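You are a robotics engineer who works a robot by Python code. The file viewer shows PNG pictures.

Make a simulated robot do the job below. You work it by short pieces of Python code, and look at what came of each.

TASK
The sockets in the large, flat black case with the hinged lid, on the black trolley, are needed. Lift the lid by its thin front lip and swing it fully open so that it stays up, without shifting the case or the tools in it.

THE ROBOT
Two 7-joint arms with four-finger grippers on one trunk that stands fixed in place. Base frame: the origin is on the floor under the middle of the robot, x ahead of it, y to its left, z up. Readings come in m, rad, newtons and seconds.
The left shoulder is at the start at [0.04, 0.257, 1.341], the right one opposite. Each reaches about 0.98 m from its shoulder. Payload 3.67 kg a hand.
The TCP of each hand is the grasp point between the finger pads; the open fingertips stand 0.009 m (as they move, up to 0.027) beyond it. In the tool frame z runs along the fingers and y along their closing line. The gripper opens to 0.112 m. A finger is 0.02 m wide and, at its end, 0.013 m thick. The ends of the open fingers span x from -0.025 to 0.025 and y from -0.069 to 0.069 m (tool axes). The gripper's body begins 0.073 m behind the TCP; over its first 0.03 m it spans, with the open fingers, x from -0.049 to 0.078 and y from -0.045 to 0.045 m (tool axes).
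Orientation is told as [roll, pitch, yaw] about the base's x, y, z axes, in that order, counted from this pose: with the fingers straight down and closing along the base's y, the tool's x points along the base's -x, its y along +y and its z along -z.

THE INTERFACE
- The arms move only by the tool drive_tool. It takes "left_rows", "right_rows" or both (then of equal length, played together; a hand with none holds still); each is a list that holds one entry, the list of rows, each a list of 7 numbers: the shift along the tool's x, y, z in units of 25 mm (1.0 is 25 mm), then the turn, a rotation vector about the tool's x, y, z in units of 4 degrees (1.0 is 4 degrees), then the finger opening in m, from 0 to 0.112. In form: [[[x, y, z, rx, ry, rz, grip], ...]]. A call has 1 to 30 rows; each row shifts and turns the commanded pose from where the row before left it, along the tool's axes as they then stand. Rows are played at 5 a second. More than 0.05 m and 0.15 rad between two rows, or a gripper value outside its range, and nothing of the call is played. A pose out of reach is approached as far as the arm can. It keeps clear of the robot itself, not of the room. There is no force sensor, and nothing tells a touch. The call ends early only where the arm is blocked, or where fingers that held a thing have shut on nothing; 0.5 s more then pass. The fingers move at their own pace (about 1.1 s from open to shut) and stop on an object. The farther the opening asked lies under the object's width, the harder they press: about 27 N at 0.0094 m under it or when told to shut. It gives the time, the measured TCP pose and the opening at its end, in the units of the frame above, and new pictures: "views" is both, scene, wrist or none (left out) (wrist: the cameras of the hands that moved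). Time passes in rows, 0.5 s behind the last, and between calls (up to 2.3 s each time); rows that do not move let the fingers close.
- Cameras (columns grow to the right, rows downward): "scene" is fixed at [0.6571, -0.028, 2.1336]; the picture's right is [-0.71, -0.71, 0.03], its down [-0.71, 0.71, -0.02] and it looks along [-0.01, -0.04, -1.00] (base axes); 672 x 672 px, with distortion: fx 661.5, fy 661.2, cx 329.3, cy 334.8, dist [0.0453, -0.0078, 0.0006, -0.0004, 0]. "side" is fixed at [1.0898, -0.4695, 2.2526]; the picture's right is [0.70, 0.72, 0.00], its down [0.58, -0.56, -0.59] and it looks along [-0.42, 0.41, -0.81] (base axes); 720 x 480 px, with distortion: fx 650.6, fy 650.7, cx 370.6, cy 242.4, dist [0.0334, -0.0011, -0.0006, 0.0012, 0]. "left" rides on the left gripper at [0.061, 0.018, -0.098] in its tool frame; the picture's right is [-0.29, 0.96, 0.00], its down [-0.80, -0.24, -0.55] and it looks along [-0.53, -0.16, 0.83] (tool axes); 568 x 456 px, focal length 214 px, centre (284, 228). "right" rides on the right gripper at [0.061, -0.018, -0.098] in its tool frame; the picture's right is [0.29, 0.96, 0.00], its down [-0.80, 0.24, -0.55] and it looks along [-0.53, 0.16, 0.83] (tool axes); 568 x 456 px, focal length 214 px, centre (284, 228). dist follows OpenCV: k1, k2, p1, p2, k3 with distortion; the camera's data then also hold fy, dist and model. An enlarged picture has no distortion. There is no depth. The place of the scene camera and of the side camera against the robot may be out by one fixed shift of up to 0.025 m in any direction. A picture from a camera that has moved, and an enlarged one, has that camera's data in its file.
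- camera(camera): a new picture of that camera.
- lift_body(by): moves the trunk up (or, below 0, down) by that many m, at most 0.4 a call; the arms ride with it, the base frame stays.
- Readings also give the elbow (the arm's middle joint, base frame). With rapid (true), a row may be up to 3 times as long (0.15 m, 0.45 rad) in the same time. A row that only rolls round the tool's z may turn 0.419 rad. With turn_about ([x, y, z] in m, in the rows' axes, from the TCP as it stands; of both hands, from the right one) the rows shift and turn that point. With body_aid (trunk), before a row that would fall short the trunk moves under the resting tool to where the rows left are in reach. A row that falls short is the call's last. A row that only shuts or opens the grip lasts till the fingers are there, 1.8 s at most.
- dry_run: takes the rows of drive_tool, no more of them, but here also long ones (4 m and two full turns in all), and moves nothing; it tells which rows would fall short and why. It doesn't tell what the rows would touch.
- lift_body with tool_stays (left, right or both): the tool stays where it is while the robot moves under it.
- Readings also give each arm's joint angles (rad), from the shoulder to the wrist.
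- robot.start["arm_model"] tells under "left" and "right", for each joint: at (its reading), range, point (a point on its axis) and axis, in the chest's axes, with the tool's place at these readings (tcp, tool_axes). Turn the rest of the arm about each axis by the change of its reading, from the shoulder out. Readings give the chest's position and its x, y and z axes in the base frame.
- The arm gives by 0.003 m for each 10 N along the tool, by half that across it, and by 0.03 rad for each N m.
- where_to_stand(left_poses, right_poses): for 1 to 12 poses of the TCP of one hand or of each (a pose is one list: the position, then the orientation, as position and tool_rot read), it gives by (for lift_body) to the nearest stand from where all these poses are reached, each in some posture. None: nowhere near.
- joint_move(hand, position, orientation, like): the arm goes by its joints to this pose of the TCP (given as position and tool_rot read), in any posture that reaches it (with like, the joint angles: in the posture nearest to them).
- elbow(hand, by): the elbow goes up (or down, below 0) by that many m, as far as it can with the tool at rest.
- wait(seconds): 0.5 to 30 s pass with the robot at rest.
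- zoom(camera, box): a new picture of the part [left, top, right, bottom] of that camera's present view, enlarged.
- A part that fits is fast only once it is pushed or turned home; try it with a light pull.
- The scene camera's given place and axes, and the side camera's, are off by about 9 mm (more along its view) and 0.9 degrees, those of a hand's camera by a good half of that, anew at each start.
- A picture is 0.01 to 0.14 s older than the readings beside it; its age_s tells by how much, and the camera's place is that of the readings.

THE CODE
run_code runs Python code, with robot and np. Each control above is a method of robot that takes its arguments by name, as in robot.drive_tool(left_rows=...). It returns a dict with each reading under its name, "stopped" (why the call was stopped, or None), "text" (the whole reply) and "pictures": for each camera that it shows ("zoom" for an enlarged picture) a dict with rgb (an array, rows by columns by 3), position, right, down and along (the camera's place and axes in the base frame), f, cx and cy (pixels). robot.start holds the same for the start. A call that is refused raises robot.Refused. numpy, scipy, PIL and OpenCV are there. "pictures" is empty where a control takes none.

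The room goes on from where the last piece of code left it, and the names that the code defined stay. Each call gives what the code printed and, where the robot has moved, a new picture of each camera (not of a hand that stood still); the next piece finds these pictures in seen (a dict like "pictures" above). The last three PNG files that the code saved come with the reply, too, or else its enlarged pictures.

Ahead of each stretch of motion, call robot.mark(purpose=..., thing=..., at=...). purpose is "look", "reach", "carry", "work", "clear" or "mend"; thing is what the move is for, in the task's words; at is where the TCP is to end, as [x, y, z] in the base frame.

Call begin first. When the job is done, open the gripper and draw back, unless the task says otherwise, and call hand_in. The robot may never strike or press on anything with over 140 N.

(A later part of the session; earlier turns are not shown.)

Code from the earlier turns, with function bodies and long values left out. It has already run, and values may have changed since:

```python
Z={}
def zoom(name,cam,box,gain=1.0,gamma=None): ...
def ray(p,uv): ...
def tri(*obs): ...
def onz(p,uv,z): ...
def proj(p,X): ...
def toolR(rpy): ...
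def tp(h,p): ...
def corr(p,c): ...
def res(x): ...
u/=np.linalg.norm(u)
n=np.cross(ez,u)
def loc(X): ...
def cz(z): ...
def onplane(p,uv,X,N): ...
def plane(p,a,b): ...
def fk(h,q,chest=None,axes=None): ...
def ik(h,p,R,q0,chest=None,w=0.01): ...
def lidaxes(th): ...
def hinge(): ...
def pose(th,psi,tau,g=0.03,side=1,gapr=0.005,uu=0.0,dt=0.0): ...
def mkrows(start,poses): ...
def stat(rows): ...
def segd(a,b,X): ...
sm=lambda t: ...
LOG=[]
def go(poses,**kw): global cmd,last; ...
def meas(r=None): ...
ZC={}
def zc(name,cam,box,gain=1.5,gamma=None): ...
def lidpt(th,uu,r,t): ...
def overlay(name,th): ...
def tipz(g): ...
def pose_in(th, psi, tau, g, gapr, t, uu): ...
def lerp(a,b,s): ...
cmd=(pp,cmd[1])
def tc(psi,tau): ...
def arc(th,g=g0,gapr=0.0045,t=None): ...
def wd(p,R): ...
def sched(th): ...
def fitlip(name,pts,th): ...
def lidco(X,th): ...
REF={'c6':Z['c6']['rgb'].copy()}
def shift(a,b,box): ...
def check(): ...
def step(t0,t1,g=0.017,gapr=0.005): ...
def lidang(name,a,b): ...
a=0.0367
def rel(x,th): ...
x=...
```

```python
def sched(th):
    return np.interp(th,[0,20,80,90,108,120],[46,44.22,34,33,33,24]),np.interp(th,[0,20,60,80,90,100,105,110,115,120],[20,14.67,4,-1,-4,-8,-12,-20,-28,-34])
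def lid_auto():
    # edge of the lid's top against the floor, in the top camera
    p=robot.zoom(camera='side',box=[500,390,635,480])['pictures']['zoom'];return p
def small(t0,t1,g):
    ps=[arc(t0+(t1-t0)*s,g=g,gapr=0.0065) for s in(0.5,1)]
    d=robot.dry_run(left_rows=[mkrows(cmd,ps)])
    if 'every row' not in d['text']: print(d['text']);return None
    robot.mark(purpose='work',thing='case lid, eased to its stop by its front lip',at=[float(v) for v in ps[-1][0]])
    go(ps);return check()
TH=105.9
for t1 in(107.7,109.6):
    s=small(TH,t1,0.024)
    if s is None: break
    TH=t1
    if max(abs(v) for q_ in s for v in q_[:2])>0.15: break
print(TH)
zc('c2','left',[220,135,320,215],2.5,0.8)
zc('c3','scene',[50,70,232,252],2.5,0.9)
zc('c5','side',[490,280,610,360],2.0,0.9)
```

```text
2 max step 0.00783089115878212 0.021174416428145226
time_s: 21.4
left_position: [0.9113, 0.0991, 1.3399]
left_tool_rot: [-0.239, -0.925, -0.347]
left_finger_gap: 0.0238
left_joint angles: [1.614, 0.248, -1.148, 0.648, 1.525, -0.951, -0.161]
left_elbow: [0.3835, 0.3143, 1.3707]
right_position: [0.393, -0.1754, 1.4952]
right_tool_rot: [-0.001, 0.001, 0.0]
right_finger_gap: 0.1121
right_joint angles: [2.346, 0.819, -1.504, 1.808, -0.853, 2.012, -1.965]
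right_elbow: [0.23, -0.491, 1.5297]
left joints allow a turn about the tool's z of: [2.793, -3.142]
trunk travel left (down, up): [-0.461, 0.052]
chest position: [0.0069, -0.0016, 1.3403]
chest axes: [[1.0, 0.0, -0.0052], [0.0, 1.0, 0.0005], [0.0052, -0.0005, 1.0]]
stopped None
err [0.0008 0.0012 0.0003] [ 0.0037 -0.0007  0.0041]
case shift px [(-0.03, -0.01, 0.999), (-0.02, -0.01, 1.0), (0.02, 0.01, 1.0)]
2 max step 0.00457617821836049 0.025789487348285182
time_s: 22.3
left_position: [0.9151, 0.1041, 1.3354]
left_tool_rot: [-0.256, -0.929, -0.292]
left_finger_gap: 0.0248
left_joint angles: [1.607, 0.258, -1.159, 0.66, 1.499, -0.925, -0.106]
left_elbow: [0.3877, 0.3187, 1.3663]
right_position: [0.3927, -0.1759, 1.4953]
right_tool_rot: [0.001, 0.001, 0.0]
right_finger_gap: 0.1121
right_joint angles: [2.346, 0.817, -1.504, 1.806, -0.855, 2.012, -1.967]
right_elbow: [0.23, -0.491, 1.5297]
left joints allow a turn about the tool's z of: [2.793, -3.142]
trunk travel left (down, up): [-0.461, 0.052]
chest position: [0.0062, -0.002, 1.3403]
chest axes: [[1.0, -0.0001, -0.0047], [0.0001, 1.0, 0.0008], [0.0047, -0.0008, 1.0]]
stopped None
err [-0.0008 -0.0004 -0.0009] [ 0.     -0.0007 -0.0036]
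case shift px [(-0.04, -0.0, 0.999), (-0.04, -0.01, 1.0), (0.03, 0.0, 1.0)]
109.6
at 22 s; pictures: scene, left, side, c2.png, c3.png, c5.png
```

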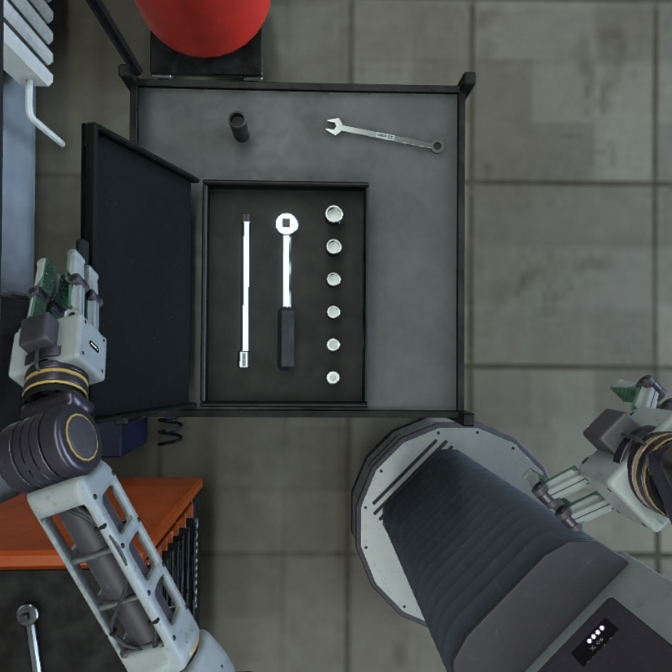

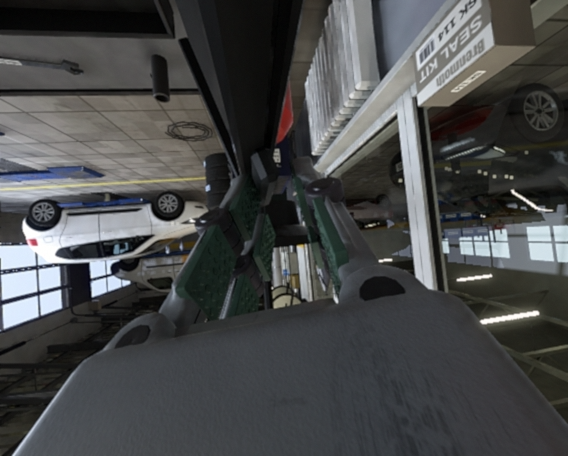

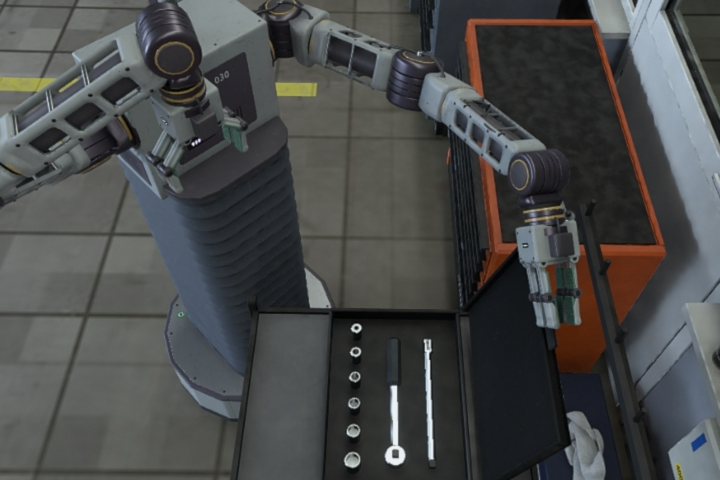

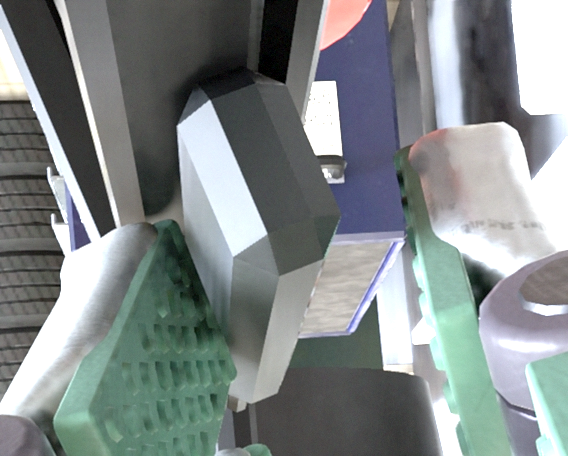

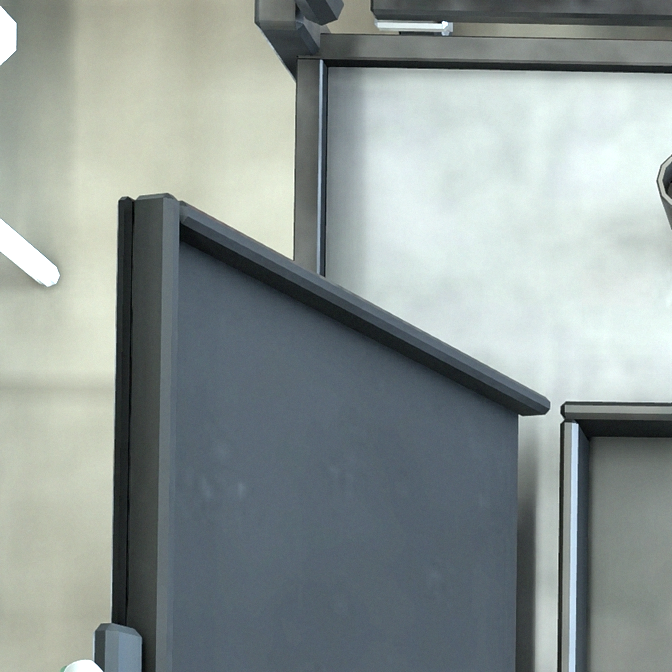

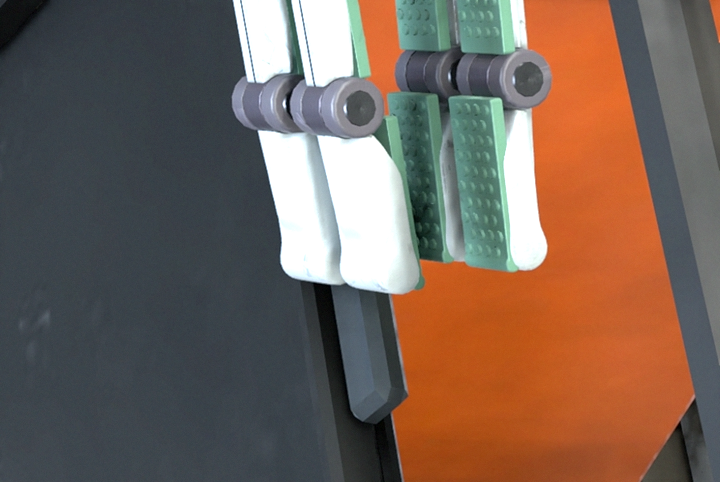

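```python
lidang('c3',(184,207),(548,402))
x=fitlip('c2',[((-a,-.006,1,0),(286,85)),((-a,.006,1,0),(340,217)),((-a,.009,1,.003),(323,260)),((-a,.009,-1,.003),(279,275)),((a,.009,1,.003),(278,392)),((a,.009,-1,.003),(251,403)),((-a,-.006,-1,0),(178,127)),((-a,.006,-1,0),(233,257))],108)
rel(x,108)
for r_ in LOG[3:]:
    pp_,R_=meas(r_);g=r_['left_finger_gap'];v=pp_+R_@[.025,-g/2,tipz(g)]-hinge()
    print(r_['time_s'],g,r_['chest position'],r_['chest axes'][2],'tip angle',round(np.degrees(np.arctan2(v[2],-v@n)),2))
zc('d1','left',[170,120,370,320],2.5,0.8)
zc('d2','scene',[10,235,122,347],1.5)
zc('d3','side',[490,250,610,340],1.2)
```

```text
[0.188  0.3642 1.2863] [0.188  0.2809 1.0341] angle 108.27540430977189
fit [ 0.0061  0.0033  0.0064  0.01   -0.2808] rms 1.1253078839342185
inner tip [-0.0093 -0.0072 -0.0044] [186.3036 208.3191]
outer tip [-0.0162 -0.0036  0.0191] [410.1261 140.2906]
outer -18mm [-0.0307  0.0056  0.0135] [417.615  197.8018]
13.2 0.0361 [0.0064, -0.0017, 1.3402] [0.0048, -0.0006, 1.0] tip angle 77.13
15.6 0.0171 [0.0065, -0.0016, 1.3403] [0.005, -0.0005, 1.0] tip angle 94.61
16.8 0.0171 [0.0065, -0.0017, 1.3403] [0.0049, -0.0006, 1.0] tip angle 98.43
18.6 0.0171 [0.0069, -0.0016, 1.3403] [0.0052, -0.0005, 1.0] tip angle 102.49
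20.0 0.0171 [0.0069, -0.0016, 1.3403] [0.0052, -0.0005, 1.0] tip angle 107.11
21.4 0.0238 [0.0069, -0.0016, 1.3403] [0.0052, -0.0005, 1.0] tip angle 109.22
22.3 0.0248 [0.0062, -0.002, 1.3403] [0.0047, -0.0008, 1.0] tip angle 110.63
at 22 s; pictures: d1.png, d2.png, d3.png
```

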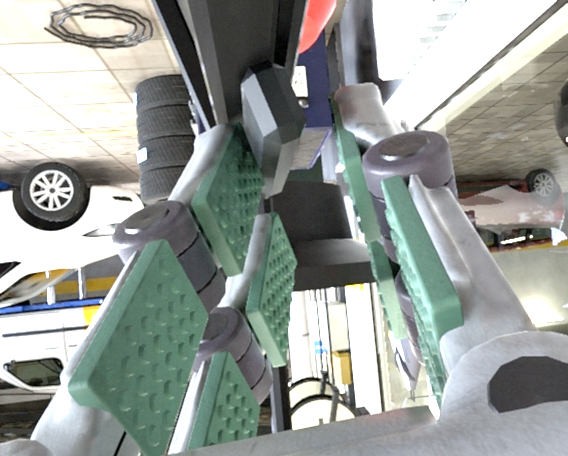

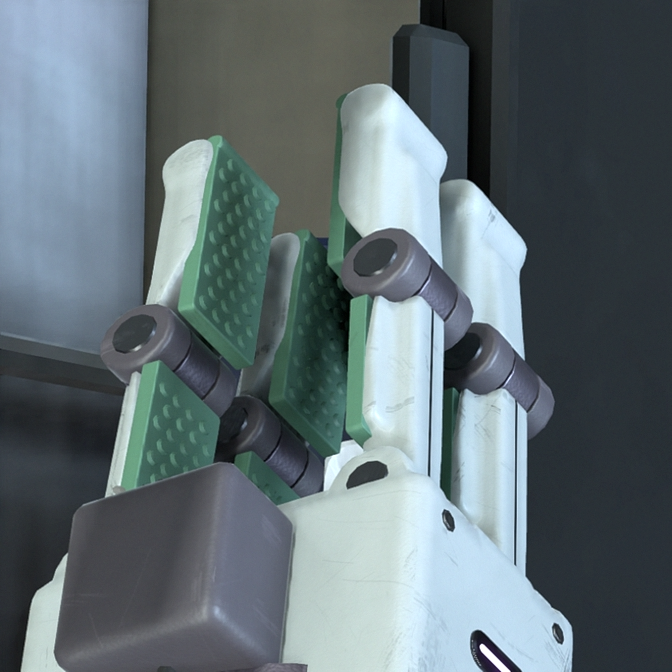

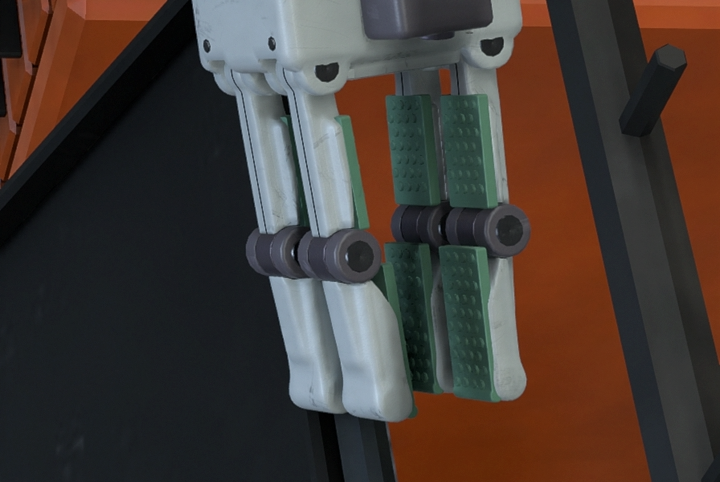

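```python
REF['lid']=Z['c3']['rgb'].copy()
r=robot.wait(seconds=0.5);print(r['text']);LOG.append(r);last=r
check()
zc('c3','scene',[50,70,232,252],2.5,0.9);print('lid shift',shift(REF['lid'],Z['c3']['rgb'],(100,180,220,280)))
```

```text
time_s: 22.8
left_position: [0.9151, 0.1041, 1.3354]
left_tool_rot: [-0.256, -0.927, -0.292]
left_finger_gap: 0.0248
left_joint angles: [1.607, 0.258, -1.157, 0.66, 1.499, -0.925, -0.108]
left_elbow: [0.388, 0.3171, 1.3682]
right_position: [0.3929, -0.1759, 1.4952]
right_tool_rot: [0.001, 0.001, 0.0]
right_finger_gap: 0.1121
right_joint angles: [2.346, 0.817, -1.504, 1.806, -0.855, 2.012, -1.967]
right_elbow: [0.23, -0.491, 1.5297]
trunk travel left (down, up): [-0.461, 0.052]
chest position: [0.0063, -0.0021, 1.3403]
chest axes: [[1.0, -0.0001, -0.0048], [0.0001, 1.0, 0.0009], [0.0048, -0.0009, 1.0]]
case shift px [(-0.05, -0.0, 0.999), (-0.05, -0.01, 1.0), (0.04, 0.0, 1.0)]
lid shift (-0.02, -0.0, 0.999)
at 23 s; pictures: scene, side, c3.png
```

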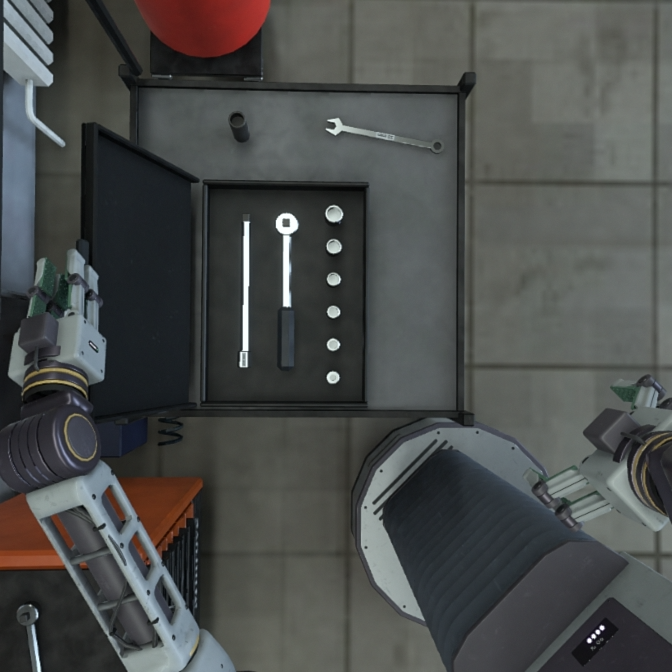

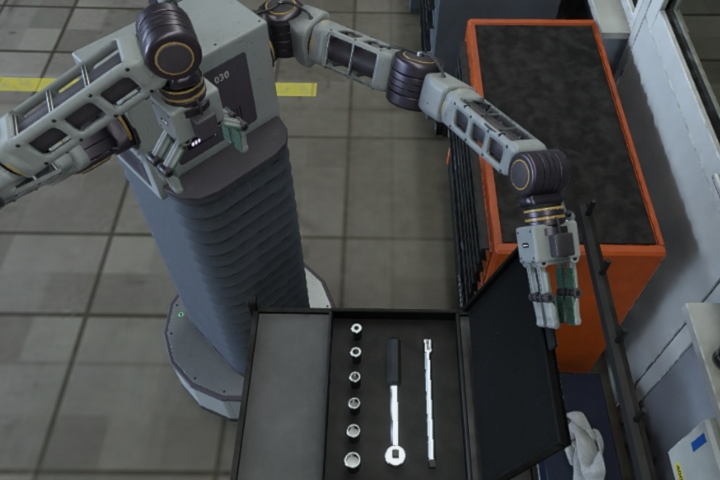

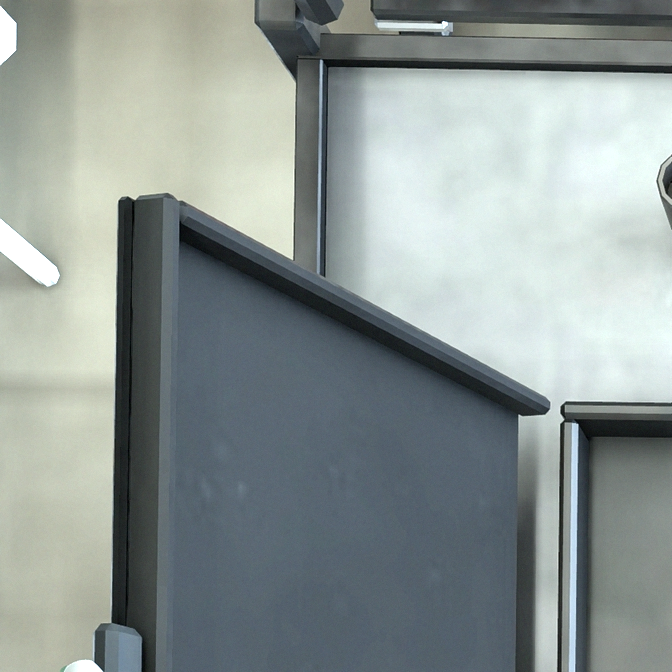

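```python
er,et=lidaxes(108.3);p0,Rc=cmd
ps=[(p0-0.0015*et,Rc,0.042),(p0-0.003*et+0.002*er,Rc,0.060),(p0-0.004*et+0.008*er-0.003*u,Rc,0.078),(p0-0.006*et+0.018*er-0.010*u,Rc,0.096)]
b0=ps[-1][0];b3=np.array([0.66,0.12,1.42]);b1=b0+0.04*er-0.04*u-0.012*et;b2=b3+np.array([0.11,0.03,0.0])
N=12
for i in range(1,N+1):
    t=i/N;s=0.8*t+1.4*t*t-1.2*t**3
    ps.append(((1-s)**3*b0+3*s*(1-s)**2*b1+3*s*s*(1-s)*b2+s**3*b3,Rc,0.112))
for p_,R_,g_ in ps[::2]: print(loc(p_).round(3),'box',loc(p_+R_@[-.05,0,-.13]).round(3),'cam r,t',lidco(p_+R_@[.097,.018,-.1],108.3).round(3))
d=robot.dry_run(left_rows=[mkrows(cmd,ps)]);print(d['text'])
if 'every row' in d['text']:
    robot.mark(purpose='clear',thing='case lid',at=[float(v) for v in b3])
    go(ps);check()
    zc('c3','scene',[50,70,232,252],2.5,0.9);print('lid shift',shift(REF['lid'],Z['c3']['rgb'],(100,180,220,280)))
    zc('c1','scene',[60,60,480,480],1.5)
```

```text
[-0.014  0.389  1.337] box [-0.092  0.384  1.452] cam r,t [-0.151  0.29  -0.002]
[-0.017  0.389  1.345] box [-0.095  0.384  1.461] cam r,t [-0.154  0.298 -0.005]
[-0.034  0.389  1.364] box [-0.112  0.385  1.48 ] cam r,t [-0.17   0.317 -0.011]
[-0.065  0.376  1.385] box [-0.143  0.372  1.5  ] cam r,t [-0.201  0.332 -0.03 ]
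[-0.107  0.345  1.403] box [-0.185  0.34   1.518] cam r,t [-0.243  0.339 -0.065]
[-0.151  0.3    1.414] box [-0.228  0.295  1.529] cam r,t [-0.287  0.336 -0.111]
[-0.185  0.255  1.419] box [-0.263  0.25   1.534] cam r,t [-0.321  0.326 -0.156]
[-0.204  0.225  1.42 ] box [-0.282  0.22   1.535] cam r,t [-0.34   0.318 -0.184]
every row is in reach
16 max step 0.03203407040676158 0.0
time_s: 27.0
left_position: [0.6594, 0.1189, 1.4186]
left_tool_rot: [-0.256, -0.924, -0.286]
left_finger_gap: 0.1114
left_joint angles: [1.686, 0.881, -1.196, 1.826, 1.412, -1.11, 0.59]
left_elbow: [0.2836, 0.5056, 1.3804]
right_position: [0.3923, -0.1749, 1.4931]
right_tool_rot: [-0.001, 0.001, 0.0]
right_finger_gap: 0.1121
right_joint angles: [2.344, 0.815, -1.504, 1.803, -0.855, 2.014, -1.969]
right_elbow: [0.229, -0.4893, 1.5273]
left joints allow a turn about the tool's z of: [3.491, -2.443]
trunk travel left (down, up): [-0.461, 0.052]
chest position: [0.0049, 0.0007, 1.3403]
chest axes: [[1.0, 0.0, -0.0043], [0.0, 1.0, -0.0001], [0.0043, 0.0001, 1.0]]
stopped None
err [-0.0006 -0.0011 -0.0014] [0.0014 0.0041 0.0024]
case shift px [(-0.04, 0.01, 0.999), (-0.04, 0.0, 1.0), (0.03, 0.0, 1.0)]
lid shift (4.55, -0.32, 0.992)
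at 27 s; pictures: scene, left, side, c3.png, c1.png
```

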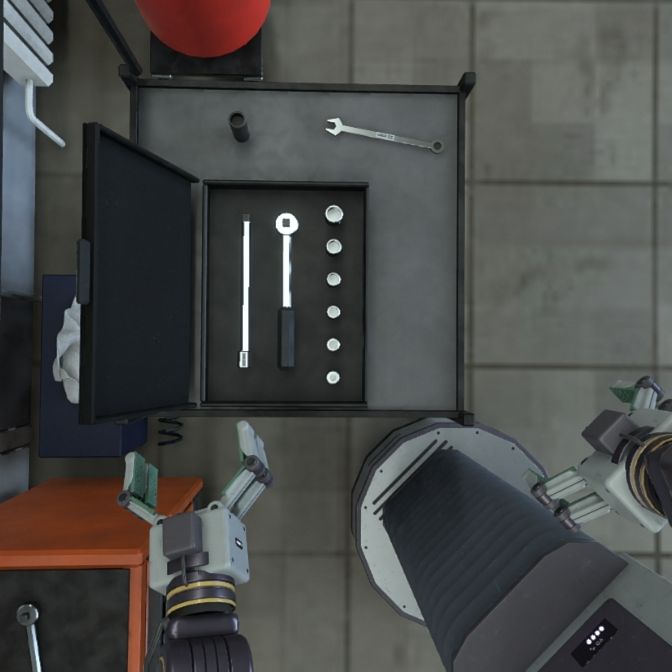

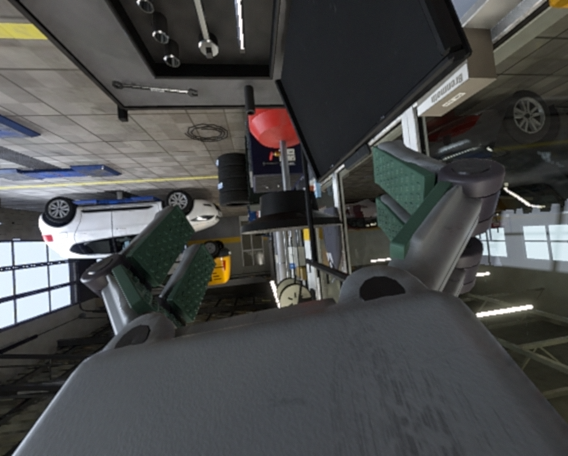

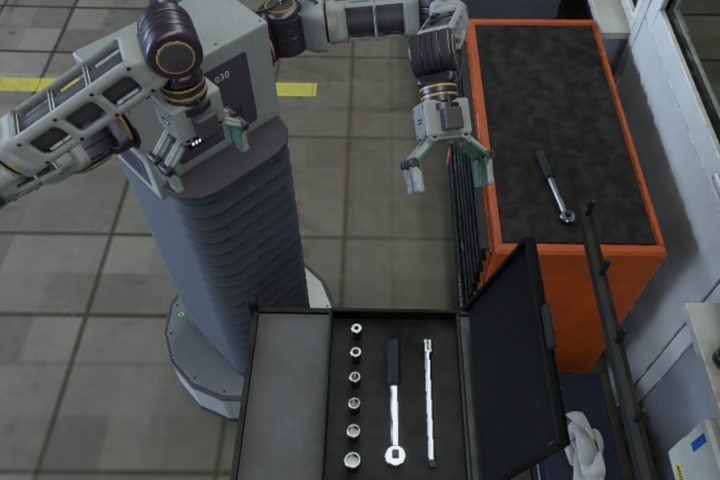

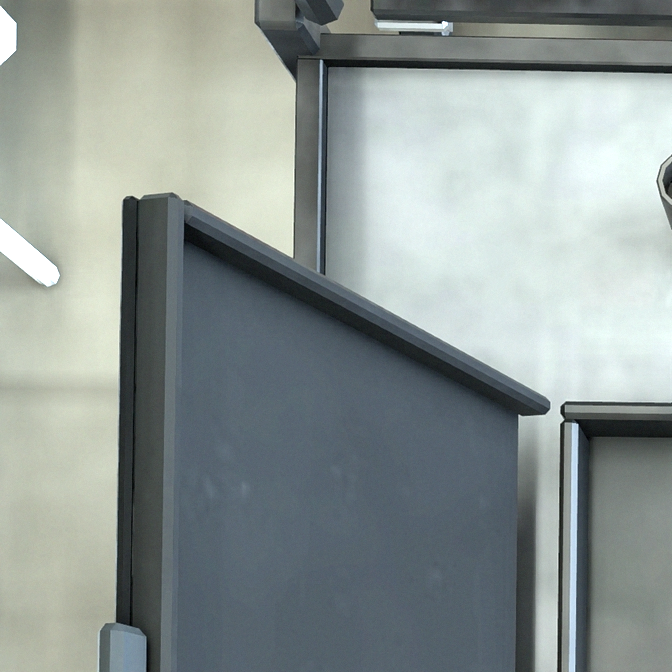

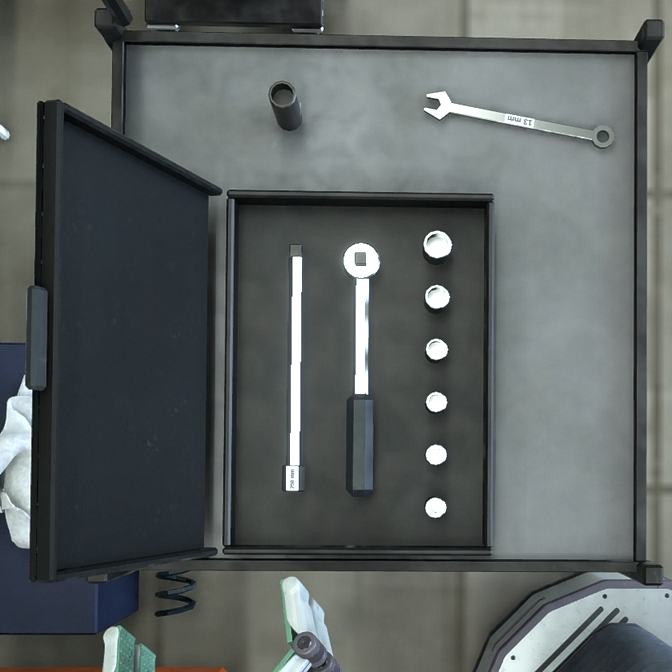

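```python
for uv in[(494,193),(227,190),(492,555),(223,553)]: print(loc(onz(ZC['c1'],uv,1.036)))
ref=Z['c3']['rgb'].copy()
p=robot.zoom(camera='scene',box=[50,70,232,252])['pictures']['zoom'];print(shift(ref,p['rgb'],(100,180,220,280)))
lidang('c3',(188.5,206.7),(548,402))
```

```text
[ 0.1886 -0.0014  1.036 ]
[0.1875 0.2748 1.036 ]
[-0.187  -0.0013  1.036 ]
[-0.1862  0.2744  1.036 ]
(0.0, -0.0, 0.999)
[0.188  0.3626 1.2867] [0.188  0.2809 1.0341] angle 107.91091039721562
at 27 s; pictures: 121_zoom.png
```

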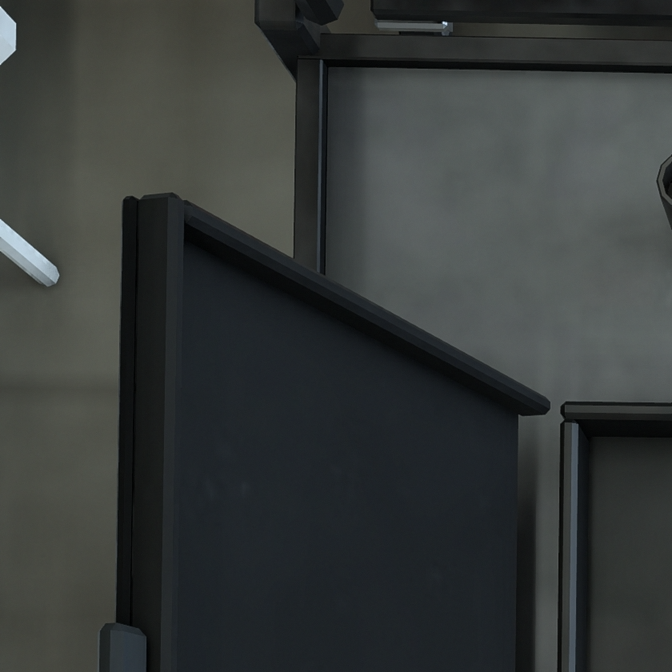

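Request:
hand_in()

```text
Handed in.
```

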